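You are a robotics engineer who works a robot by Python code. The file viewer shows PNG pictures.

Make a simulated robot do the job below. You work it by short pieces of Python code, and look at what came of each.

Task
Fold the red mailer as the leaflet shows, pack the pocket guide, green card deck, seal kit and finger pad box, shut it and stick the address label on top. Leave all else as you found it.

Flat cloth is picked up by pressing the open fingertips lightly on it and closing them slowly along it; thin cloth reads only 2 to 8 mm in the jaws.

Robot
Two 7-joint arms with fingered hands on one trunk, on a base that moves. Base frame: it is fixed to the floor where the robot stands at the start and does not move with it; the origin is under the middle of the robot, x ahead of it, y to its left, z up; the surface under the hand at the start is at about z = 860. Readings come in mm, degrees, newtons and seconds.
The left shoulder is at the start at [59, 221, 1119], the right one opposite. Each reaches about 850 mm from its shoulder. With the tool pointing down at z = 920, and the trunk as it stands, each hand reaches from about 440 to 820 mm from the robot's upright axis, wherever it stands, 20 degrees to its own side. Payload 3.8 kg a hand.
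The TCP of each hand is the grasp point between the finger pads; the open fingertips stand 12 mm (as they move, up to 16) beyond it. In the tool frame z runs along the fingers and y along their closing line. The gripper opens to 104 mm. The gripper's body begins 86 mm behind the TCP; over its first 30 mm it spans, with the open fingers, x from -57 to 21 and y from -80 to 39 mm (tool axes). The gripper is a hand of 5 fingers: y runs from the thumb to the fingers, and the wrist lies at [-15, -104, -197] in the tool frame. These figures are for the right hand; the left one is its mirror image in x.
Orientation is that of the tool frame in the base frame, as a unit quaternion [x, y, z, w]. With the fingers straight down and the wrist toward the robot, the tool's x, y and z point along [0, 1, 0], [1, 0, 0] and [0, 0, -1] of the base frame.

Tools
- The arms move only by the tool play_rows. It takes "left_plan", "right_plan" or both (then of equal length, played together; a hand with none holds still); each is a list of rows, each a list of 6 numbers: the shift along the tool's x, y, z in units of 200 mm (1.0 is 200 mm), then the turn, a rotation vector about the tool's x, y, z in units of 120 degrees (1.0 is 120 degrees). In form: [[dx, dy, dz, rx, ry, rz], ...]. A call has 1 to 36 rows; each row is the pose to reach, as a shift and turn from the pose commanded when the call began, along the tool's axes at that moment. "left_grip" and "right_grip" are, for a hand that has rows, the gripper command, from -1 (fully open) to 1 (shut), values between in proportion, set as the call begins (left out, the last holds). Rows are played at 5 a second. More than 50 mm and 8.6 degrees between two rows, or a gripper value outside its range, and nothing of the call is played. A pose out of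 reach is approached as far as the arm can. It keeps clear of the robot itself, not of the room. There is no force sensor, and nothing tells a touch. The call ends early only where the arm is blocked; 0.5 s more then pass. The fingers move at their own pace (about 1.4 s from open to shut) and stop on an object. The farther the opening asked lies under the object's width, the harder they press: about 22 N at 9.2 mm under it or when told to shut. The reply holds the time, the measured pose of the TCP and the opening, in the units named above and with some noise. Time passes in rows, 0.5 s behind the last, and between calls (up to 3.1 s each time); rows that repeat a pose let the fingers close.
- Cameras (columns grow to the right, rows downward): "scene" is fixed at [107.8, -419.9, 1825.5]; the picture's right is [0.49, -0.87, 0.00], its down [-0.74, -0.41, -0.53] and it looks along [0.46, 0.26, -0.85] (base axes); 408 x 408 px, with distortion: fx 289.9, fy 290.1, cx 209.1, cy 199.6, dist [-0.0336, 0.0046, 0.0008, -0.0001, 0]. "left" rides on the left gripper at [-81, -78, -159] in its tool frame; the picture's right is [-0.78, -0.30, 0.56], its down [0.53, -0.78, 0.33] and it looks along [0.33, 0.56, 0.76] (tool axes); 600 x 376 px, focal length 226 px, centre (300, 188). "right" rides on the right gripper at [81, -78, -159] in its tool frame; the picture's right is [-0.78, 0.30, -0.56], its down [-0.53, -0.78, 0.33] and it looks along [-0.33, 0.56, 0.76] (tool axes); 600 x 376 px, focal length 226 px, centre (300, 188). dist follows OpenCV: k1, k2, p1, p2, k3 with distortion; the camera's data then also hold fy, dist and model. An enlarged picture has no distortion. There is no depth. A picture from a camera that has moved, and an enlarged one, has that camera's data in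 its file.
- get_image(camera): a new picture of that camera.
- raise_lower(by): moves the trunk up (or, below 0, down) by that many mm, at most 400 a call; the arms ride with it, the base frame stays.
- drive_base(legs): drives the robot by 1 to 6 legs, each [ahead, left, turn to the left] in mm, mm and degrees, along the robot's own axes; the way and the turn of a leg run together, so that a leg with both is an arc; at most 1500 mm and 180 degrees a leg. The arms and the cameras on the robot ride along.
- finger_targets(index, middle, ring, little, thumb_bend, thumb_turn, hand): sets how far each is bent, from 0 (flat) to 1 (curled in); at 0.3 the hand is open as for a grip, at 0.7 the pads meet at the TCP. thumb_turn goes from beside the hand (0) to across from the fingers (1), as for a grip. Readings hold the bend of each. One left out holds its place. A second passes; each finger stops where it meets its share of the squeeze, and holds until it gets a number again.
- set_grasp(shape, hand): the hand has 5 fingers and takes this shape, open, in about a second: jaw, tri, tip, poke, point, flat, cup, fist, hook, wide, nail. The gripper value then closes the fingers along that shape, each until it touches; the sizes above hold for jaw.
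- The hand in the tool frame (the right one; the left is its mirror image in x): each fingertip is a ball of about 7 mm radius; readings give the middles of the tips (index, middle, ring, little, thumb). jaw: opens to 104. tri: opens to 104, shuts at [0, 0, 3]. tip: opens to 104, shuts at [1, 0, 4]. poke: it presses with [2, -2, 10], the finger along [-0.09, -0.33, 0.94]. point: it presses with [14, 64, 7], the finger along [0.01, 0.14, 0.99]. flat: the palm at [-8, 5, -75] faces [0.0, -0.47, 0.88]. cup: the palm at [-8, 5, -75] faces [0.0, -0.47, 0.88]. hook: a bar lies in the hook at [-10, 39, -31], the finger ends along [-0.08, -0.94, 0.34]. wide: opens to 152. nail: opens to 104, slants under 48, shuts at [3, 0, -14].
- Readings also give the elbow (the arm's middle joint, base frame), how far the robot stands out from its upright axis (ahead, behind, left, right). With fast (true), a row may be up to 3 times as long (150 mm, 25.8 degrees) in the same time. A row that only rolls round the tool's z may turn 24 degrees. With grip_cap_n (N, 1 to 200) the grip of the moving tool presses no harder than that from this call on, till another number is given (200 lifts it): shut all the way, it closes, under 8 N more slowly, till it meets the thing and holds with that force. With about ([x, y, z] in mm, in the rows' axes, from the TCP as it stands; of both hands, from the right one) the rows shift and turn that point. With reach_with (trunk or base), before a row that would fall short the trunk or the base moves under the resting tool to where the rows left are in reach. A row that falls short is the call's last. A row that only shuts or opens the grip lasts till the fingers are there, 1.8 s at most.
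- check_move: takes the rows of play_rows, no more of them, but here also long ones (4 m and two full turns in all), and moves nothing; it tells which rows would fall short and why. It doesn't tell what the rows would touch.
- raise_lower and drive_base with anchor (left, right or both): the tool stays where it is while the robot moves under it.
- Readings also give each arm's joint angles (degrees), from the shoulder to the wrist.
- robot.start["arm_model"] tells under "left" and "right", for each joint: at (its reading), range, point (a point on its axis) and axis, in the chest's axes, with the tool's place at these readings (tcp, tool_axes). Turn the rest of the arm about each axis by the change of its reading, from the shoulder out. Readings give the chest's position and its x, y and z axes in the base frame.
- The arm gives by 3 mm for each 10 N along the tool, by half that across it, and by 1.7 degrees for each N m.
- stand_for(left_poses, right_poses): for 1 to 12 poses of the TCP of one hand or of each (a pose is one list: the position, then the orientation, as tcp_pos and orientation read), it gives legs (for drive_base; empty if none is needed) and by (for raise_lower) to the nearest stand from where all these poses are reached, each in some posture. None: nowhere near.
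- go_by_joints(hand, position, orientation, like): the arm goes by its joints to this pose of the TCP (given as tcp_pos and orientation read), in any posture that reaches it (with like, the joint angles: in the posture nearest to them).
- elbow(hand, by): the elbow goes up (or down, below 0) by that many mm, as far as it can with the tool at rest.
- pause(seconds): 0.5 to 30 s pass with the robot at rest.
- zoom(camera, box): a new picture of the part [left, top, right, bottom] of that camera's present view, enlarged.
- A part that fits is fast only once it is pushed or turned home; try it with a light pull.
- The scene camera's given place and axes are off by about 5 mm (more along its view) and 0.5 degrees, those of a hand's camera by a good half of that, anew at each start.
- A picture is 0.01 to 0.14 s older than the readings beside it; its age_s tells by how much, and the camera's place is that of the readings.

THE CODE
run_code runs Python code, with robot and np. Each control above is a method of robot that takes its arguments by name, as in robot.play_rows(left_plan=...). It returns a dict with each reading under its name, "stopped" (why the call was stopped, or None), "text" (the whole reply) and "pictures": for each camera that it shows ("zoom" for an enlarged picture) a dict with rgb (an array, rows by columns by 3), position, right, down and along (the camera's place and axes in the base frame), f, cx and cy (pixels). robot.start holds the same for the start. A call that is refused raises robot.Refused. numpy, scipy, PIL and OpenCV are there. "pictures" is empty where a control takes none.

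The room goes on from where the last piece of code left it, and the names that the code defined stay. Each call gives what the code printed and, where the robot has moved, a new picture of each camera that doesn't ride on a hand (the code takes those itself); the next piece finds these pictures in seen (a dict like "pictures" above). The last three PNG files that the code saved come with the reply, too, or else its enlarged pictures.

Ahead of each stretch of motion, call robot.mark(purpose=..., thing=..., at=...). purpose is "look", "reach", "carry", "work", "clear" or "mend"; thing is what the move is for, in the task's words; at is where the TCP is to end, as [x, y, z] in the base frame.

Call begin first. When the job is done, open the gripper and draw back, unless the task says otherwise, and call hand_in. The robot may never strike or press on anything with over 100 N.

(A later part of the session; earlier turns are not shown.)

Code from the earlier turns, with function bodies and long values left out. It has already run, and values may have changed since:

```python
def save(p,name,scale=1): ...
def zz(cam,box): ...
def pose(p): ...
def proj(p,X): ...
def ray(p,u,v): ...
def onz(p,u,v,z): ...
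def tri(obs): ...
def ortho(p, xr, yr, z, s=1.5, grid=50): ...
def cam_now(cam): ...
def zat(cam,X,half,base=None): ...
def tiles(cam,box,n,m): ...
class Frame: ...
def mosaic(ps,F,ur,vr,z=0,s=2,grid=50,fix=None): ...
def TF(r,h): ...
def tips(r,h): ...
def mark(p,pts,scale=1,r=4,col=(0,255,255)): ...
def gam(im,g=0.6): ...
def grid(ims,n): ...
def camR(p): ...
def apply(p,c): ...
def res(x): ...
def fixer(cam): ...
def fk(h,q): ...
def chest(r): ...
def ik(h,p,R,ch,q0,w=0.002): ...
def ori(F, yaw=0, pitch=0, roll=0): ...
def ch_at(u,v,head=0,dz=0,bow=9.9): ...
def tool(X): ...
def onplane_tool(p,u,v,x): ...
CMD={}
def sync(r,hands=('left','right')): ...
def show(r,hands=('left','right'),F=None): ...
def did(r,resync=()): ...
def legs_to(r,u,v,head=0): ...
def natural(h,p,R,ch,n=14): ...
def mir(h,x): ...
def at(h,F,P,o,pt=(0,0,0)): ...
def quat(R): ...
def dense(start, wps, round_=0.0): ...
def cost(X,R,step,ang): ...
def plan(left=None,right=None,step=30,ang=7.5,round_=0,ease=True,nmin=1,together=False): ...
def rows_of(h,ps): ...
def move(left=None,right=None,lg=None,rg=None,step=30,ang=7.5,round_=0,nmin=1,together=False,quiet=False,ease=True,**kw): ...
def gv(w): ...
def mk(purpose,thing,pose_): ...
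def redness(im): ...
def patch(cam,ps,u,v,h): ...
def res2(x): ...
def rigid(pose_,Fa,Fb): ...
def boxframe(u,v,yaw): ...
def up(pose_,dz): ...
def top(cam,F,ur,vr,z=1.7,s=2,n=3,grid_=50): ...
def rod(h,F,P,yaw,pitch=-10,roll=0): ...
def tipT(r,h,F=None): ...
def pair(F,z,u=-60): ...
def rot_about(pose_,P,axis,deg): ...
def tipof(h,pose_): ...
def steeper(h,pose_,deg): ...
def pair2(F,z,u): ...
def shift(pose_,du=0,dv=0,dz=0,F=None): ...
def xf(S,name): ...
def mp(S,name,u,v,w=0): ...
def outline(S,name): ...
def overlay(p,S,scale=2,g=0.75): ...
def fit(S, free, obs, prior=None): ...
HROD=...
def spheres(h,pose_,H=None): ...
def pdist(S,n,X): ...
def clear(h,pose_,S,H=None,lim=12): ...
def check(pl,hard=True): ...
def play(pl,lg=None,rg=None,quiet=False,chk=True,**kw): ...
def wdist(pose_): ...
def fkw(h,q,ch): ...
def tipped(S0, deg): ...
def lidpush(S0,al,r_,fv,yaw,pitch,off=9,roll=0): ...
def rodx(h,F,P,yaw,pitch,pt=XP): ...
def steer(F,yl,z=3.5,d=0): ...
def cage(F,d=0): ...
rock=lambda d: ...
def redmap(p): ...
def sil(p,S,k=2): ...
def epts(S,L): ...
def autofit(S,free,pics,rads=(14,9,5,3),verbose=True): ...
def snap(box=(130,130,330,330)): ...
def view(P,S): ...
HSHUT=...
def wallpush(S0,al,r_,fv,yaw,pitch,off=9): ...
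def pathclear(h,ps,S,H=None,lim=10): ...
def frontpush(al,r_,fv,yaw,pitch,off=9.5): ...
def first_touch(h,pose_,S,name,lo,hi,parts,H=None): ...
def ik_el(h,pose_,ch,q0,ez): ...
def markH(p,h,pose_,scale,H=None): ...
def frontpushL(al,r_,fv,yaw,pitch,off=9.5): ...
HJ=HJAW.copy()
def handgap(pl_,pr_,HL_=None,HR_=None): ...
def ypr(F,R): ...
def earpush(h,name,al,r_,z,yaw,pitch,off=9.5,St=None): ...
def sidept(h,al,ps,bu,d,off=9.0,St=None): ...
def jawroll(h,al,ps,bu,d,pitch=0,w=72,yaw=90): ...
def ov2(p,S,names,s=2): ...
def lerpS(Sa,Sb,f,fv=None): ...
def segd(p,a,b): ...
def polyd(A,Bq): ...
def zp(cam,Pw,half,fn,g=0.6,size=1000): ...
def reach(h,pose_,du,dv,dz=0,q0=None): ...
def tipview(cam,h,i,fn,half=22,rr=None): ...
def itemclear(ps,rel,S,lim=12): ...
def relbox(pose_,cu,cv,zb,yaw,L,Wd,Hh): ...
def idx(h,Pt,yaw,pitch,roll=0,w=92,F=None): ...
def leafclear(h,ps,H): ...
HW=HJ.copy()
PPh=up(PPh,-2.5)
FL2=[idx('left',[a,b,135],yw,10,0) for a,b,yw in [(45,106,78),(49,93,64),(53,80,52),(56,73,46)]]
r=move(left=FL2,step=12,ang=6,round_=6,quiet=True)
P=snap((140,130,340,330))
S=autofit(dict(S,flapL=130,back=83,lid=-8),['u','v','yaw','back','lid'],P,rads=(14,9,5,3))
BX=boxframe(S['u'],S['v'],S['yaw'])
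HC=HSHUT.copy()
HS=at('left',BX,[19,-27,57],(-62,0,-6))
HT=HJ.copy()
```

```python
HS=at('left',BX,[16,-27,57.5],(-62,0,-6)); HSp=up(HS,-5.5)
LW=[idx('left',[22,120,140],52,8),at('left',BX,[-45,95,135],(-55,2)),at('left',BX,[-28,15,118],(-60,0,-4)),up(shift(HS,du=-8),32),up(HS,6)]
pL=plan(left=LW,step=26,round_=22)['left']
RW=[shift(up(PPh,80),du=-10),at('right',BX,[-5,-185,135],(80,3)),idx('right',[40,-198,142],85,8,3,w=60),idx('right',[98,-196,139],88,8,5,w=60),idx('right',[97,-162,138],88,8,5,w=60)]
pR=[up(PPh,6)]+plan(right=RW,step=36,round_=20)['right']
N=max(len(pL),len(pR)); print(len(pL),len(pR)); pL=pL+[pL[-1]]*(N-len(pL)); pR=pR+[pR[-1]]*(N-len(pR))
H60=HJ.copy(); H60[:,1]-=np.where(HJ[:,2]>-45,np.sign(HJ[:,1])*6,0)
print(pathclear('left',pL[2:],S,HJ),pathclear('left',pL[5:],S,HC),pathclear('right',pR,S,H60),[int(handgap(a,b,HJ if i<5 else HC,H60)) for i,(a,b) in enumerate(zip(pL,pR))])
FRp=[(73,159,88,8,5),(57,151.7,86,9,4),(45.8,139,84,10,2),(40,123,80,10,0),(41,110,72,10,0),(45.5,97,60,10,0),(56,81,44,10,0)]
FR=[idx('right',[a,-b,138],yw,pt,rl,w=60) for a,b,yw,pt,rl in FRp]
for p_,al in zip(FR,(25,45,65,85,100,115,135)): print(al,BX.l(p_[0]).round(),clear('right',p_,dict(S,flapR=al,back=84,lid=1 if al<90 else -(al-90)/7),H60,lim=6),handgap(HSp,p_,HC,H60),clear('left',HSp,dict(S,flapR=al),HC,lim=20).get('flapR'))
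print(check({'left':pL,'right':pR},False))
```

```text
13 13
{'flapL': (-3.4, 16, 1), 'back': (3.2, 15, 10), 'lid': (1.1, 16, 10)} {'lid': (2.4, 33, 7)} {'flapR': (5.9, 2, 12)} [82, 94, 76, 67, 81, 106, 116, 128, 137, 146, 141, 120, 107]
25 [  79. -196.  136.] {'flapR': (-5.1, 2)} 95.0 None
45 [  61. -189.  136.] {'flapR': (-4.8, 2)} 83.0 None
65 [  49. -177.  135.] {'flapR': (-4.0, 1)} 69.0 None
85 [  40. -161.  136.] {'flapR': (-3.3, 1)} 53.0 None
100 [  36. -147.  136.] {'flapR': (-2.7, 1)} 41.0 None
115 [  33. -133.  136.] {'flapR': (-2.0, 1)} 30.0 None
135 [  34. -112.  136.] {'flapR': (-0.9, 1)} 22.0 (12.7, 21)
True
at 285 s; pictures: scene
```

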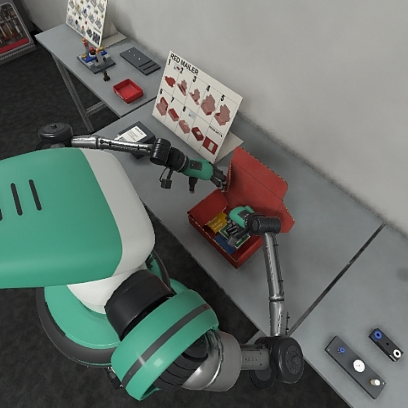

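```python
LW[0]=idx('left',[16,126,140],52,8)
pL=plan(left=LW,step=26,round_=22)['left']
RW=[shift(up(PPh,82),du=-12),at('right',BX,[-5,-190,135],(80,3)),idx('right',[40,-198,142],85,8,3),idx('right',[98,-196,139],88,8,5),idx('right',[97,-162,137],88,8,5)]
pR=[up(PPh,4)]+plan(right=RW,step=36,round_=20)['right']
N=max(len(pL),len(pR)); pL=pL+[pL[-1]]*(N-len(pL)); pR=pR+[pR[-1]]*(N-len(pR))
c=pathclear('right',pR,S,HW); g=[int(handgap(a,b,HJ if i<5 else HC,HW)) for i,(a,b) in enumerate(zip(pL,pR))]; print(c,g)
assert min(g)>30 and all(v[0]>3 for v in c.values())
mk('reach','mailer right lid flap',RW[-1])
r=play({'left':pL,'right':pR},lg=gv(24),rg=gv(92),quiet=True); show(r)
P=snap((140,130,340,330)); S=autofit(S,['u','v','yaw','back','lid','flapL','flapR'],P,rads=(9,5,3)); view(P,S)
```

```text
{'flapR': (4.7, 15, 9)} [78, 85, 72, 54, 65, 87, 95, 104, 113, 124, 132, 131, 119, 107]
t 288.2 stopped None
left tcp [167.6 -62.7  63.3] lag [ 0.3  0.7 -0.2] rot [0.2 0.2 0.2] w 22.5 q [ 51.  34. -64. 108.  62. -62.   2.]
right tcp [ 254.8 -249.7  132.3] lag [-0.3  1.  -0.7] rot [0.1 0.2 0.1] w 91.2 q [ 51.  42. -34.  77.  98. -91. -65.]
n 438 med 0.64 {'u': (151.6, 0.1), 'v': (-41.2, 0.1), 'yaw': (0.8, 0.1), 'back': (83.2, 0.5), 'lid': (0.5, 0.7), 'flapL': (89.5, 2.1), 'flapR': (11.2, 0.5)}
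at 288 s; pictures: scene, z1.png, z2.png, z3.png
```

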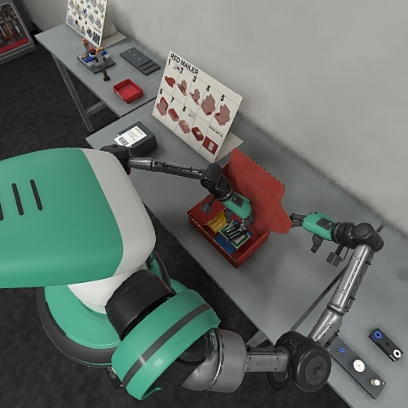

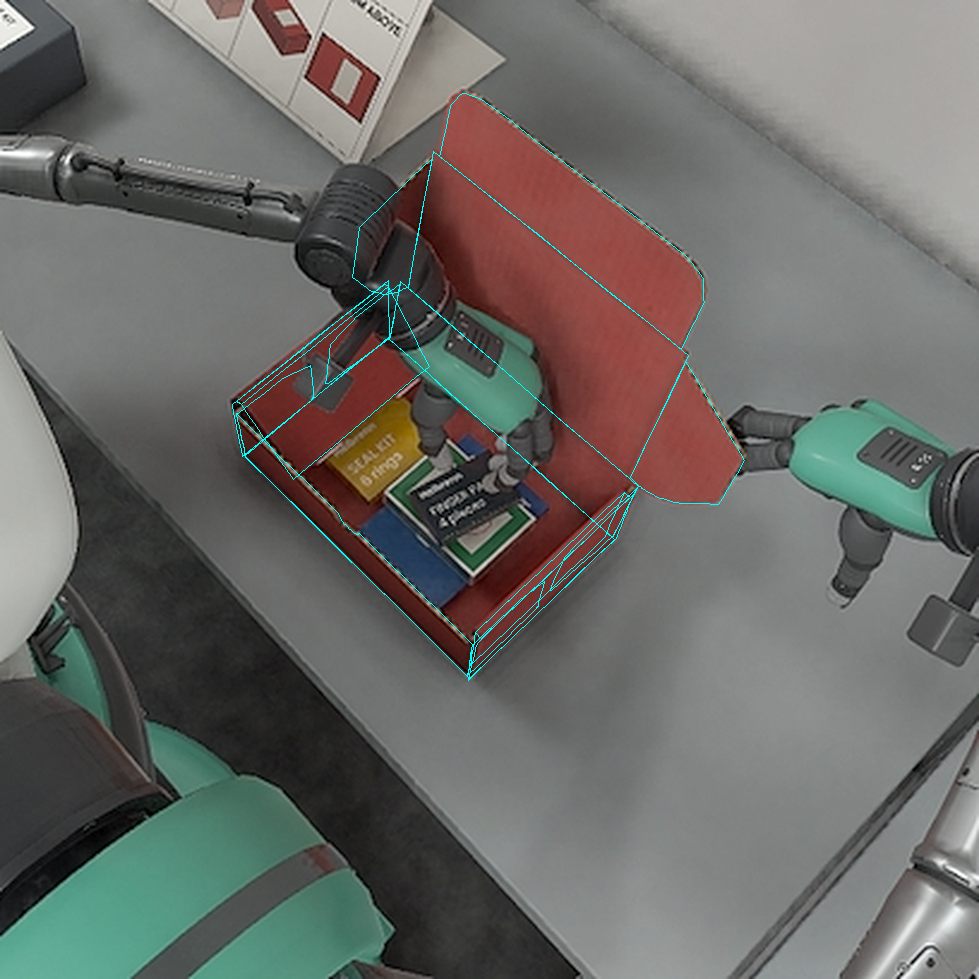

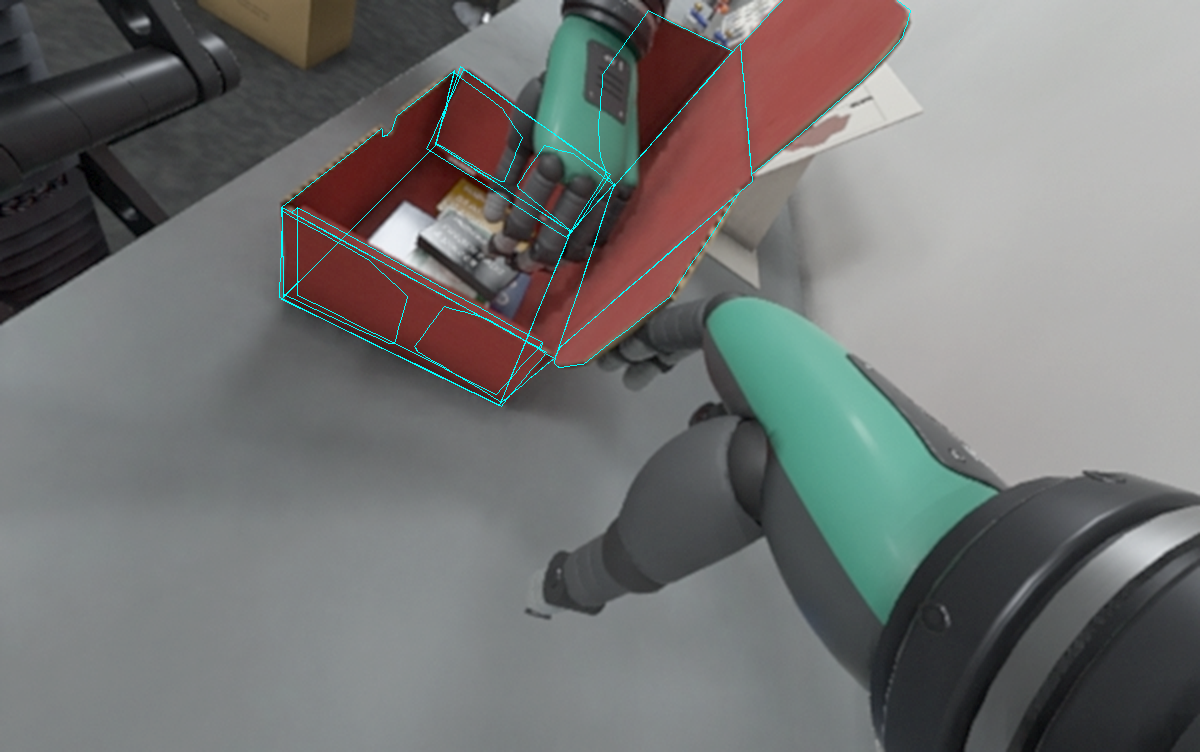

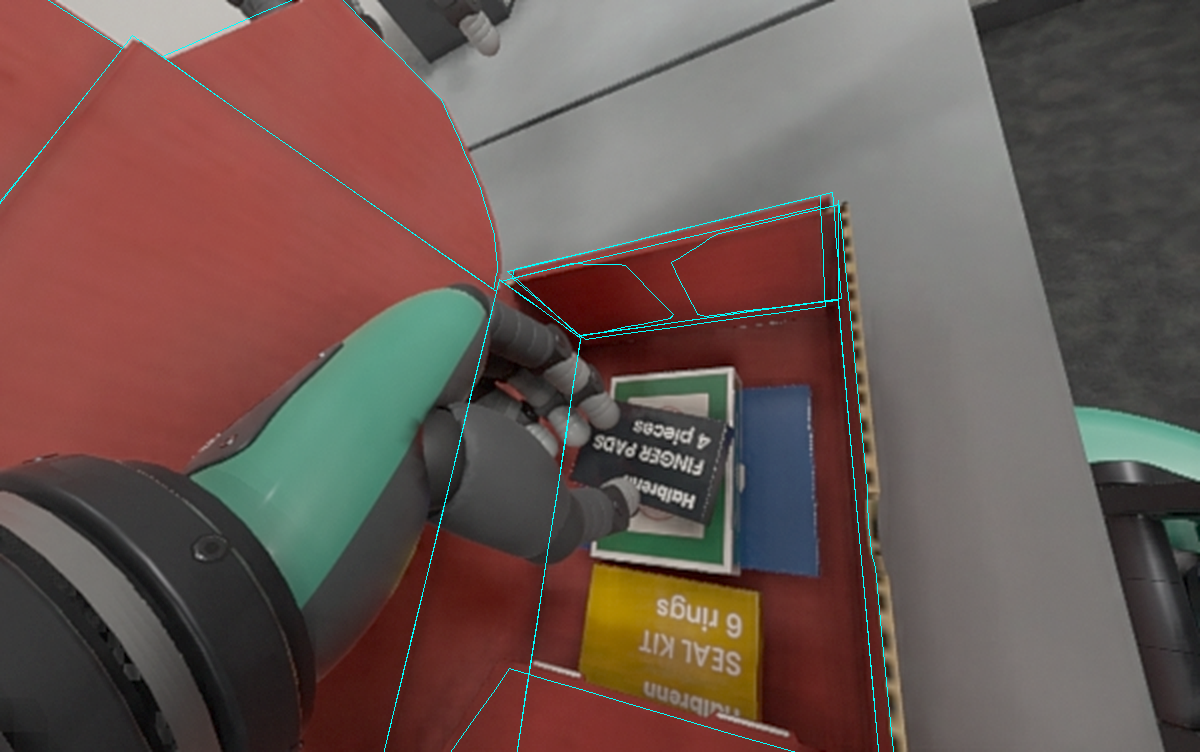

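```python
BX=boxframe(S['u'],S['v'],S['yaw'])
print(BX.l(tips(r,'left')).round(), clear('left',CMD['left'],S,HC,lim=20))
mosaic([P[2]],BX,(-80,90),(-120,120),z=45,s=4,grid=20).save('z1.png')
Z=zp('right',BX.w([80,-15,135]),45,'z2.png',g=0.6,size=1200)
```

```text
[[ 18. -42.  60.]
 [ 34. -34.  58.]
 [ 48. -26.  59.]
 [ 65. -20.  71.]
 [  7.  -4.  60.]] {'back': (15.5, 15), 'lid': (4.4, 33)}
at 288 s; pictures: z1.png, z2.png
```

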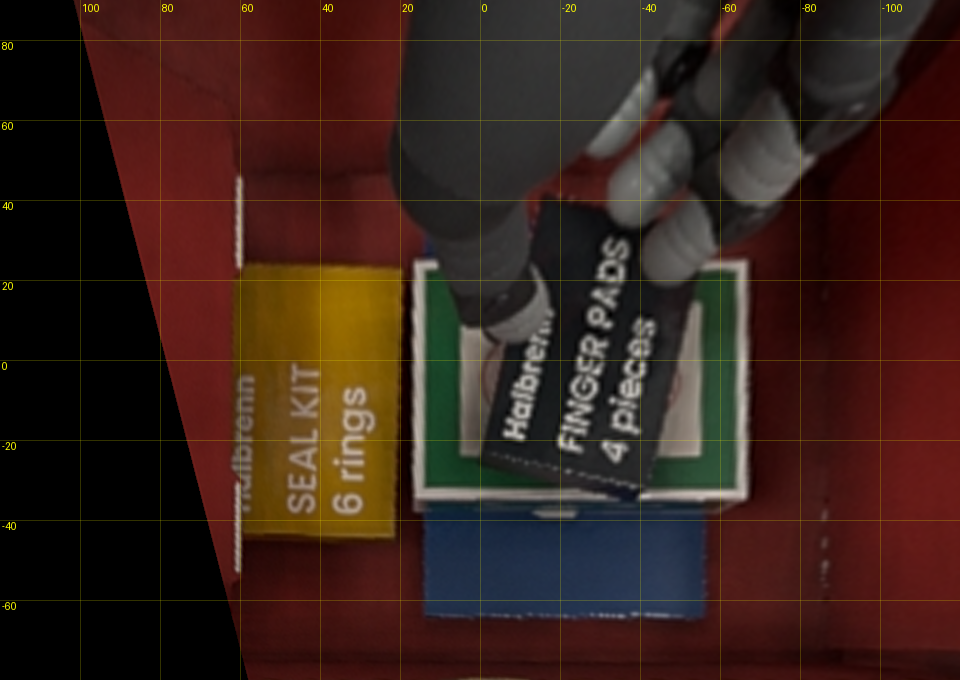

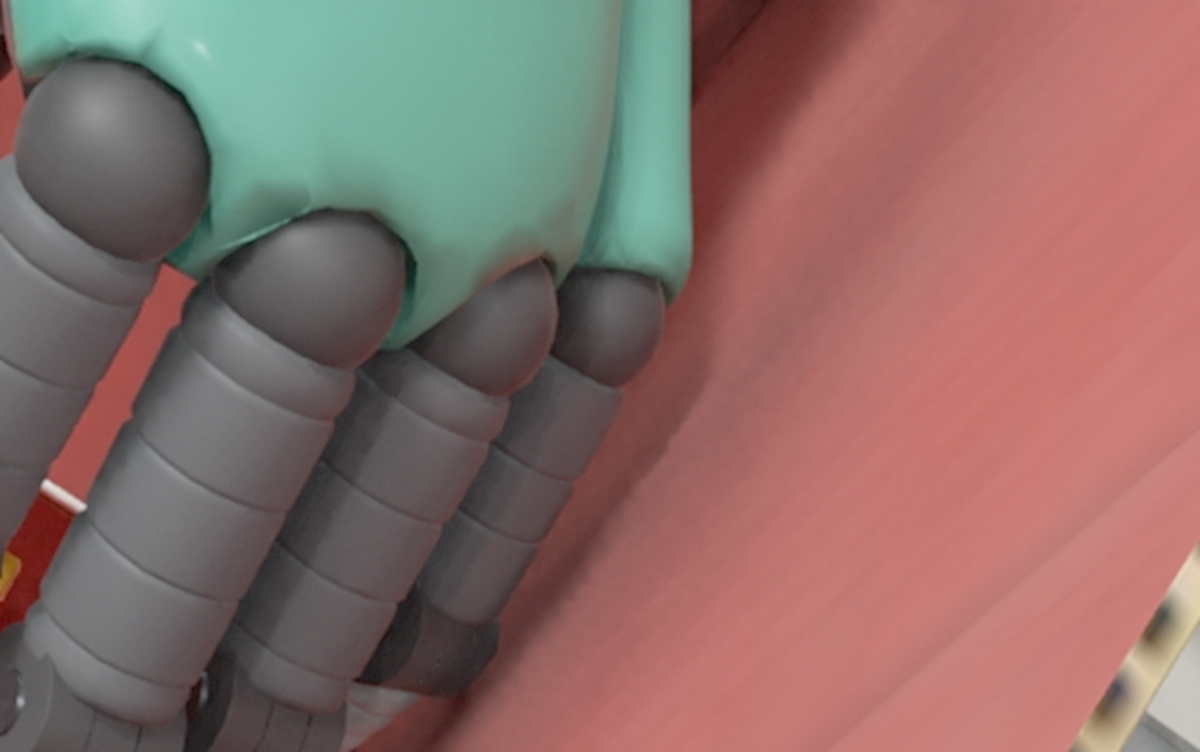

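```python
HSp=shift(CMD['left'],du=1,dv=-6,dz=-12)
mk('work','mailer right lid flap',FR[3])
r=move(left=[shift(CMD['left'],du=1,dv=-6,dz=-2),HSp],step=8,quiet=True); show(r,('left',))
FR=[idx('right',[a+1,-b,137],yw,pt,rl) for a,b,yw,pt,rl in FRp]
r=move(right=FR[:3],step=13,round_=6,quiet=True); show(r); print(BX.l(tips(r,'right')).round()[[0,1]])
P=snap((140,130,340,330)); S=autofit(dict(S,flapR=65),['u','v','yaw','back','lid','flapR'],P,rads=(9,5,3)); view(P,S)
```

```text
t 289.4 stopped None
left tcp [168.3 -71.   52.7] lag [ 0.  -1.6  1.2] rot [0.2 0.1 0. ] w 22.9 q [ 50.  33. -64. 106.  61. -61.   2.]
t 291.1 stopped None
left tcp [168.  -70.7  52.4] lag [-0.3 -1.3  0.9] rot [ 0.3 -0.2  0.2] w 22.9 q [ 50.  33. -64. 106.  60. -61.   2.]
right tcp [ 204.3 -235.   129.9] lag [ 2.  -2.2 -1.6] rot [-0.1  0.2 -0.3] w 91.6 q [ 38.  52. -30.  98. 101. -80. -58.]
[[  47. -143.  134.]
 [  65. -143.  135.]]
n 437 med 0.94 {'u': (157.4, 0.2), 'v': (-30.5, 0.2), 'yaw': (-5.9, 0.1), 'back': (84.9, 0.3), 'lid': (4.5, 0.5), 'flapR': (47.3, 0.5)}
at 291 s; pictures: scene, z1.png, z2.png, z3.png
```

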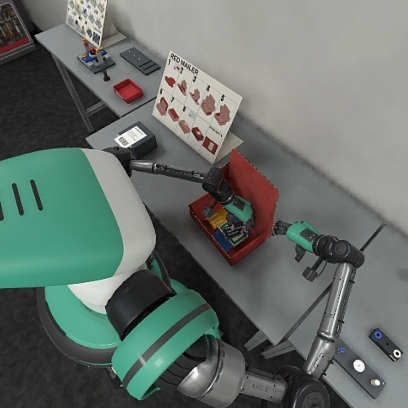

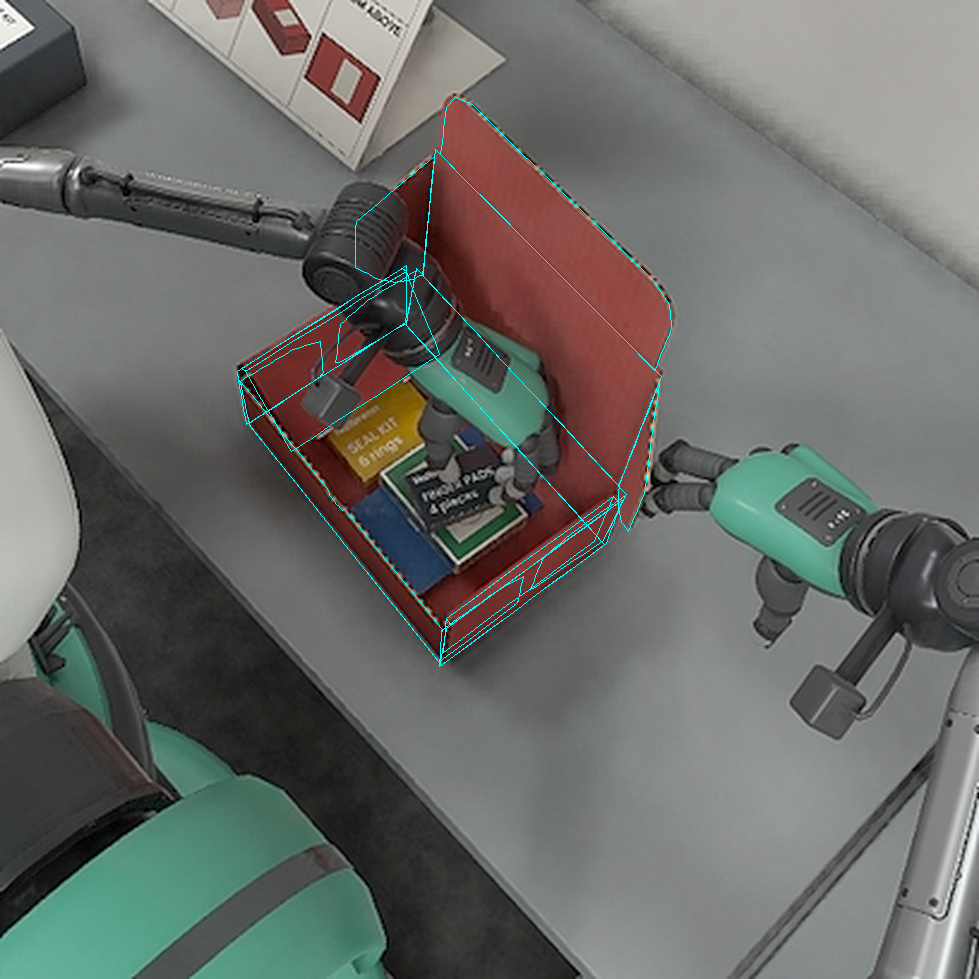

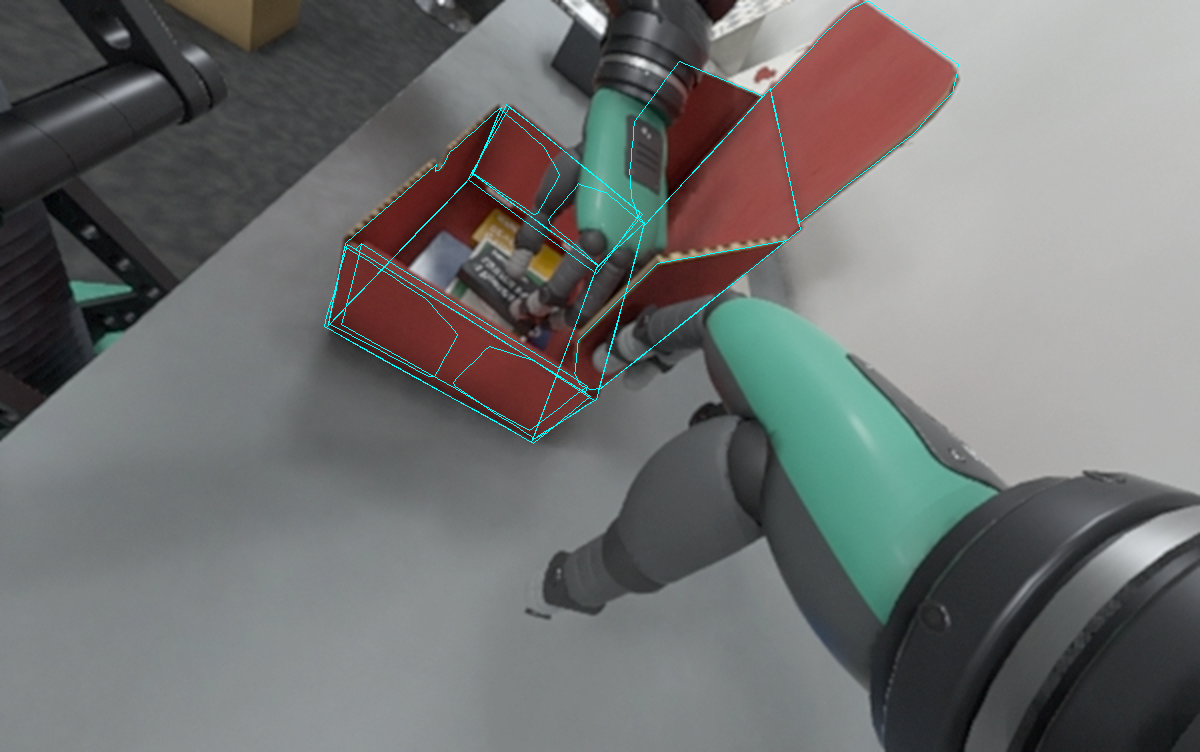

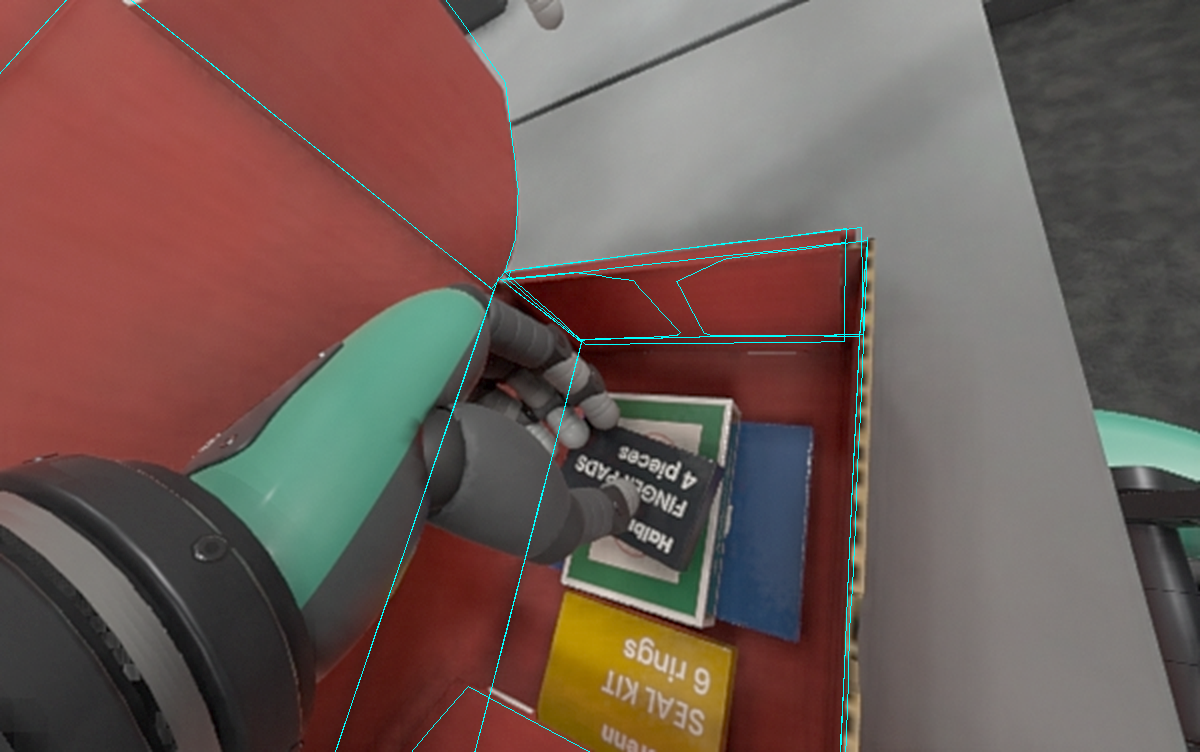

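```python
BX=boxframe(S['u'],S['v'],S['yaw'])
print(BX.l(tips(r,'left')).round(), clear('left',CMD['left'],S,HC,lim=20)); print(BX.l(tips(r,'right')).round()[[0,1]], BX.l(mp(S,'lid',152+60,-110.3)).round())
mosaic([P[2]],BX,(-80,90),(-120,120),z=42,s=4,grid=20).save('z1.png')
Z=zp('left',BX.w([75,-113,78]),25,'z2.png',g=0.6,size=1200)
```

```text
[[ 20. -59.  49.]
 [ 35. -49.  48.]
 [ 47. -40.  48.]
 [ 63. -31.  60.]
 [  4. -23.  49.]] {'back': (7.1, 16), 'lid': (-2.6, 33)}
[[  59. -148.  134.]
 [  76. -146.  135.]] [  84. -110.  136.]
at 291 s; pictures: z1.png, z2.png
```

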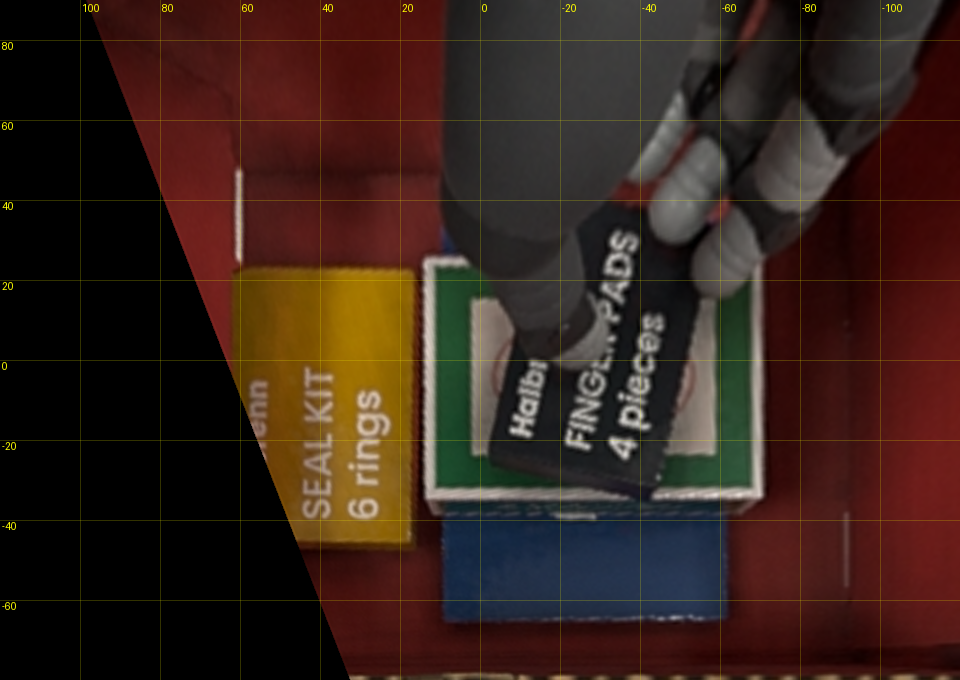

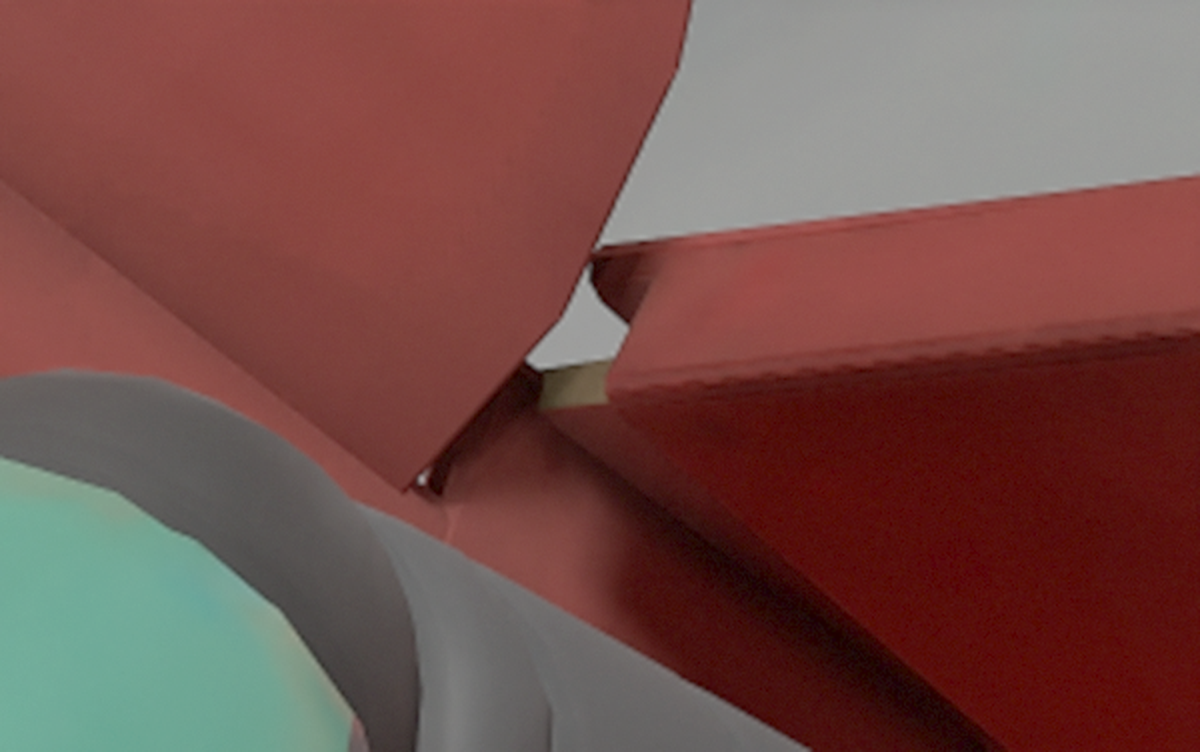

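```python
h1=shift(CMD['left'],du=0,dv=11,dz=0.5,F=BX); HSp=up(h1,-8)
mk('work','mailer base (hold down)',HSp)
r=move(left=[h1,HSp],step=8,quiet=True); show(r,('left',)); print(BX.l(tips(r,'left')).round())
S=autofit(S,['u','v','yaw','back','lid','flapR'],snap((140,130,340,330)),rads=(5,3))
```

```text
t 292.6 stopped None
left tcp [170.5 -61.7  52.3] lag [ 1.1 -3.2  8.3] rot [-0.4 -0.6 -0.1] w 23.6 q [ 49.  35. -64. 107.  62. -60.   0.]
[[ 21. -50.  49.]
 [ 36. -41.  47.]
 [ 49. -31.  49.]
 [ 66. -22.  61.]
 [  5. -13.  48.]]
n 464 med 0.73 {'u': (159.3, 0.1), 'v': (-24.5, 0.1), 'yaw': (-7.7, 0.1), 'back': (83.6, 0.3), 'lid': (4.9, 0.5), 'flapR': (45.3, 0.4)}
at 293 s; pictures: scene, 976_zoom.png
```

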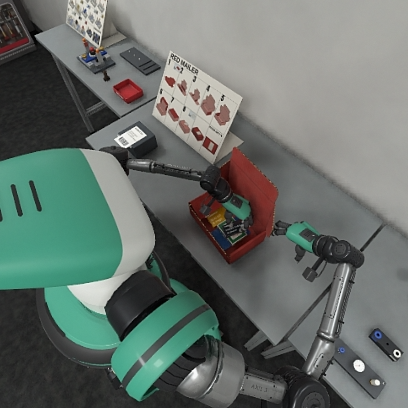

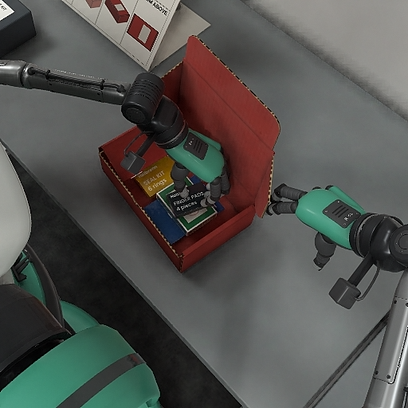

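```python
BX=boxframe(S['u'],S['v'],S['yaw']); print(BX.l(tips(r,'right')).round()[[0,1]])
FR=[idx('right',[a,-b,137],yw,10,rl) for a,b,yw,rl in [(47,140,86,2),(39,124,80,0),(39,110,72,0),(43,97,60,0),(51,82,46,0)]]
print([handgap(HSp,p_,HC,HW) for p_ in FR],clear('left',HSp,dict(S,flapR=134,lid=-3),HC,lim=20))
mk('work','mailer right lid flap',FR[-1])
r=move(right=FR,step=13,ang=6.5,round_=6,quiet=True); show(r); print(BX.l(tips(r,'right')).round()[[0,1]])
P=snap((140,130,340,330)); S=autofit(dict(S,flapR=130,lid=0),['u','v','yaw','back','lid'],P,rads=(9,5,3)); view(P,S)
```

```text
[[  62. -150.  135.]
 [  79. -150.  135.]]
[np.float64(68.0), np.float64(52.0), np.float64(38.0), np.float64(28.0), np.float64(19.0)] {'back': (5.4, 16), 'lid': (5.2, 33), 'flapR': (17.1, 21)}
t 295.1 stopped None
left tcp [170.8 -61.3  53. ] lag [ 1.4 -2.8  9. ] rot [-0.3 -0.4 -0. ] w 22.8 q [ 49.  35. -64. 107.  62. -60.   0.]
right tcp [ 161.5 -150.6  131.1] lag [-0.2  0.3 -0.6] rot [ 0.2  0.2 -0.1] w 92.9 q [ 23.  56. -32. 134.  47. -62.  19.]
[[ 49. -80. 137.]
 [ 62. -93. 136.]]
n 475 med 0.74 {'u': (159.4, 0.1), 'v': (-23.9, 0.1), 'yaw': (-7.4, 0.1), 'back': (83.6, 0.5), 'lid': (-3.4, 0.7)}
at 295 s; pictures: scene, z1.png, z2.png, z3.png
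```

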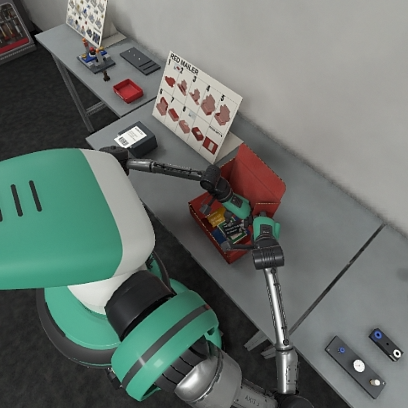

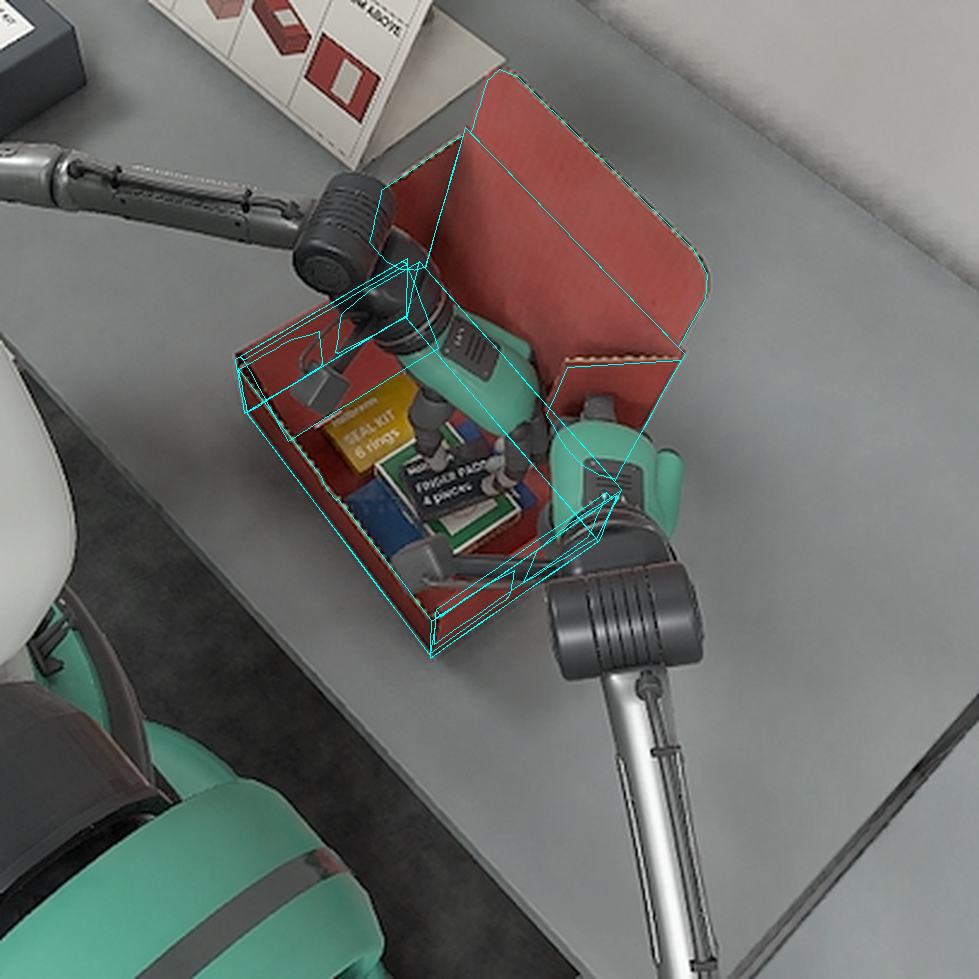

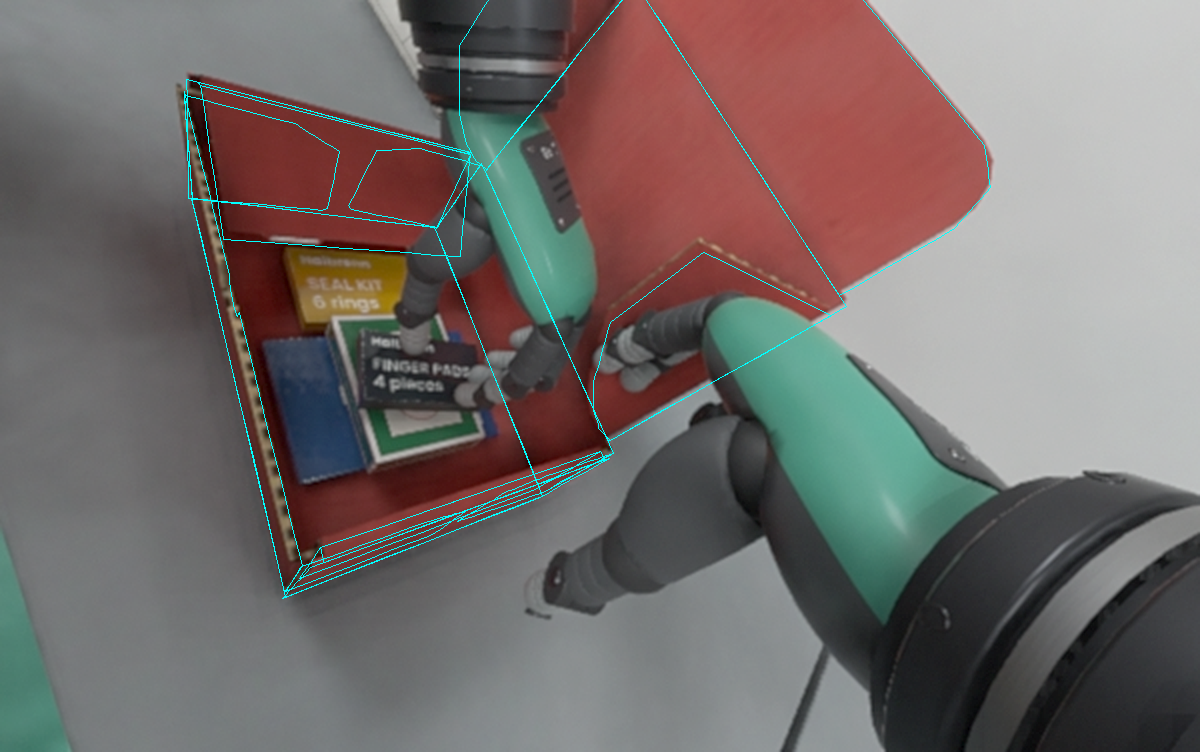

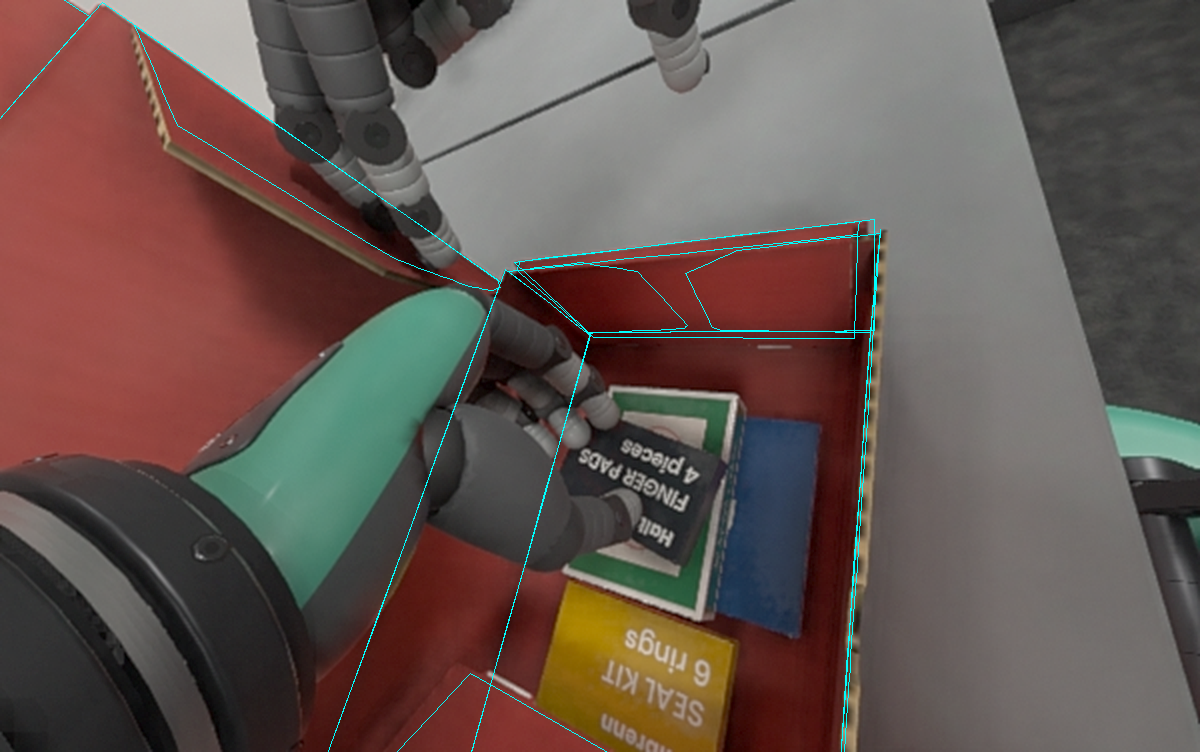

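```python
S.update(lid=0,flapR=89,innerL=138,sideL=86); BX=boxframe(S['u'],S['v'],S['yaw'])
H54=HJ.copy(); H54[:,1]-=np.where(HJ[:,2]>-45,np.sign(HJ[:,1])*9,0)
RW=[idx('right',[22,-128,139],48,10),idx('right',[-5,-160,175],40,10)]
pR=plan(right=RW,step=24,round_=20)['right']
K0=at('left',BX,[-41,109,52],(-90,0))
LW=[shift(up(HSp,40),du=-14,F=BX),at('left',BX,[-42,15,118],(-76,0,-2)),at('left',BX,[-43,100,112],(-90,0)),up(K0,30),K0]
pL=[CMD['left']]*3+plan(left=LW,step=30,round_=20)['left']
N=max(len(pL),len(pR)); pR=pR+[pR[-1]]*(N-len(pR))
c=pathclear('left',pL[3:],S,H54,lim=12); g=[int(handgap(a,b,H54,HW)) for a,b in zip(pL,pR)]; print(N,c,g,check({'left':pL,'right':pR},False))
```

```text
check: right hand would fall short: row 4, 5, 6, 7, 8, 9, 10, 11, 12, 13, 14 (row 4: joint 4 at its end (1 is at the shoulder); short by 6.0 mm and 1.0 degrees; the last pose is in reach with the trunk moved by 100.0 mm; with reach_with the robot looks for a place from which the rows are in reach)
left fingertips at the last pose, as now bent (base frame): [[545.0, -138.0, 909.0], [560.0, -145.0, 909.0], [575.0, -152.0, 911.0], [588.0, -162.0, 925.0], [570.0, -102.0, 910.0]]
right fingertips at the last pose, as now bent (base frame): [[474.0, -379.0, 1034.0], [478.0, -396.0, 1034.0], [414.0, -429.0, 1083.0], [415.0, -441.0, 1089.0], [373.0, -413.0, 1017.0]]
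14 {'lid': (10.7, 33, 0), 'sideL': (9.8, 17, 8), 'spineL': (9.8, 17, 8), 'flapL': (10.5, 34, 9), 'innerL': (1.0, 5, 10)} [25, 39, 57, 70, 84, 94, 104, 118, 144, 170, 193, 212, 221, 224] False
at 295 s; pictures: scene
```

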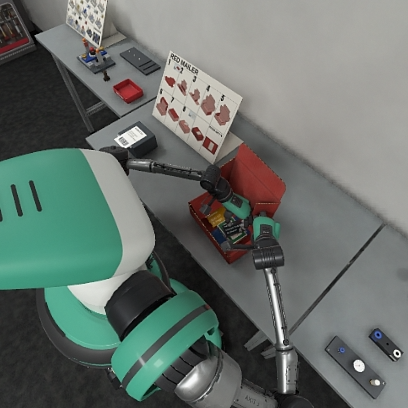

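```python
import inspect
P=snap((140,130,340,330))
print(type(P), [k for k in (P if isinstance(P,dict) else range(len(P)))])
print(view(P,S))
print(BX if 'BX' in globals() else None)
for n in ['pL','K0','HSp']:
    print(n, globals().get(n))
```

```text
<class 'list'> [0, 1, 2]
None
<Frame object at 0x7fbaeb9597f0>
pL [(array([ 546.24, -274.69,  904.1 ]), array([[ 0.98,  0.17, -0.1 ],
       [ 0.17, -0.98, -0.02],
       [-0.1 , -0.  , -0.99]])), (array([ 546.24, -274.69,  904.1 ]), array([[ 0.98,  0.17, -0.1 ],
       [ 0.17, -0.98, -0.02],
       [-0.1 , -0.  , -0.99]])), (array([ 546.24, -274.69,  904.1 ]), array([[ 0.98,  0.17, -0.1 ],
       [ 0.17, -0.98, -0.02],
       [-0.1 , -0.  , -0.99]])), (array([ 541.31, -272.28,  919.77]), array([[ 0.98,  0.17, -0.1 ],
       [ 0.17, -0.98, -0.02],
       [-0.1 , -0.  , -0.99]])), (array([ 533.06, -263.17,  944.11]), array([[ 0.98,  0.17, -0.1 ],
       [ 0.17, -0.98, -0.02],
       [-0.1 , -0.  , -0.99]])), (array([ 528.71, -250.54,  954.01]), array([[ 0.99,  0.06, -0.08],
       [ 0.06, -1.  , -0.01],
       [-0.08,  0.  , -1.  ]])), (array([ 523.46, -231.44,  964.53]), array([[ 1.  , -0.06, -0.06],
       [-0.06, -1.  ,  0.  ],
       [-0.06,  0.  , -1.  ]])), (array([ 519.71, -211.28,  974.12]), array([[ 0.98, -0.18, -0.04],
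       [-0.17, -0.98,  0.01],
       [-0.04,  0.  , -1.  ]])), (array([ 526.24, -186.64,  976.53]), array([[ 0.96, -0.27, -0.03],
       [-0.27, -0.96,  0.01],
       [-0.03,  0.  , -1.  ]])), (array([ 538.07, -161.71,  974.58]), array([[ 0.94, -0.35, -0.01],
       [-0.35, -0.94,  0.  ],
       [-0.01,  0.  , -1.  ]])), (array([ 549.2 , -138.49,  971.43]), array([[ 0.9 , -0.44, -0.  ],
       [-0.44, -0.9 ,  0.  ],
       [-0.  ,  0.  , -1.  ]])), (array([ 557.1 , -125.  ,  950.61]), array([[ 0.9 , -0.44,  0.  ],
       [-0.44, -0.9 , -0.  ],
       [ 0.  ,  0.  , -1.  ]])), (array([ 558.87, -122.79,  923.17]), array([[ 0.9 , -0.44,  0.  ],
       [-0.44, -0.9 , -0.  ],
       [ 0.  ,  0.  , -1.  ]])), (array([ 558.87, -122.79,  912.1 ]), array([[ 0.9 , -0.44,  0.  ],
       [-0.44, -0.9 , -0.  ],
       [ 0.  ,  0.  , -1.  ]]))]
K0 (array([ 558.87, -122.79,  912.1 ]), array([[ 0.9 , -0.44,  0.  ],
       [-0.44, -0.9 ,  0.  ],
       [ 0.  ,  0.  , -1.  ]]))
HSp (array([ 546.24, -274.69,  904.1 ]), array([[ 0.98,  0.17, -0.1 ],
       [ 0.17, -0.98, -0.02],
       [-0.1 , -0.  , -0.99]]))
at 295 s; pictures: z1.png, z2.png, z3.png
```

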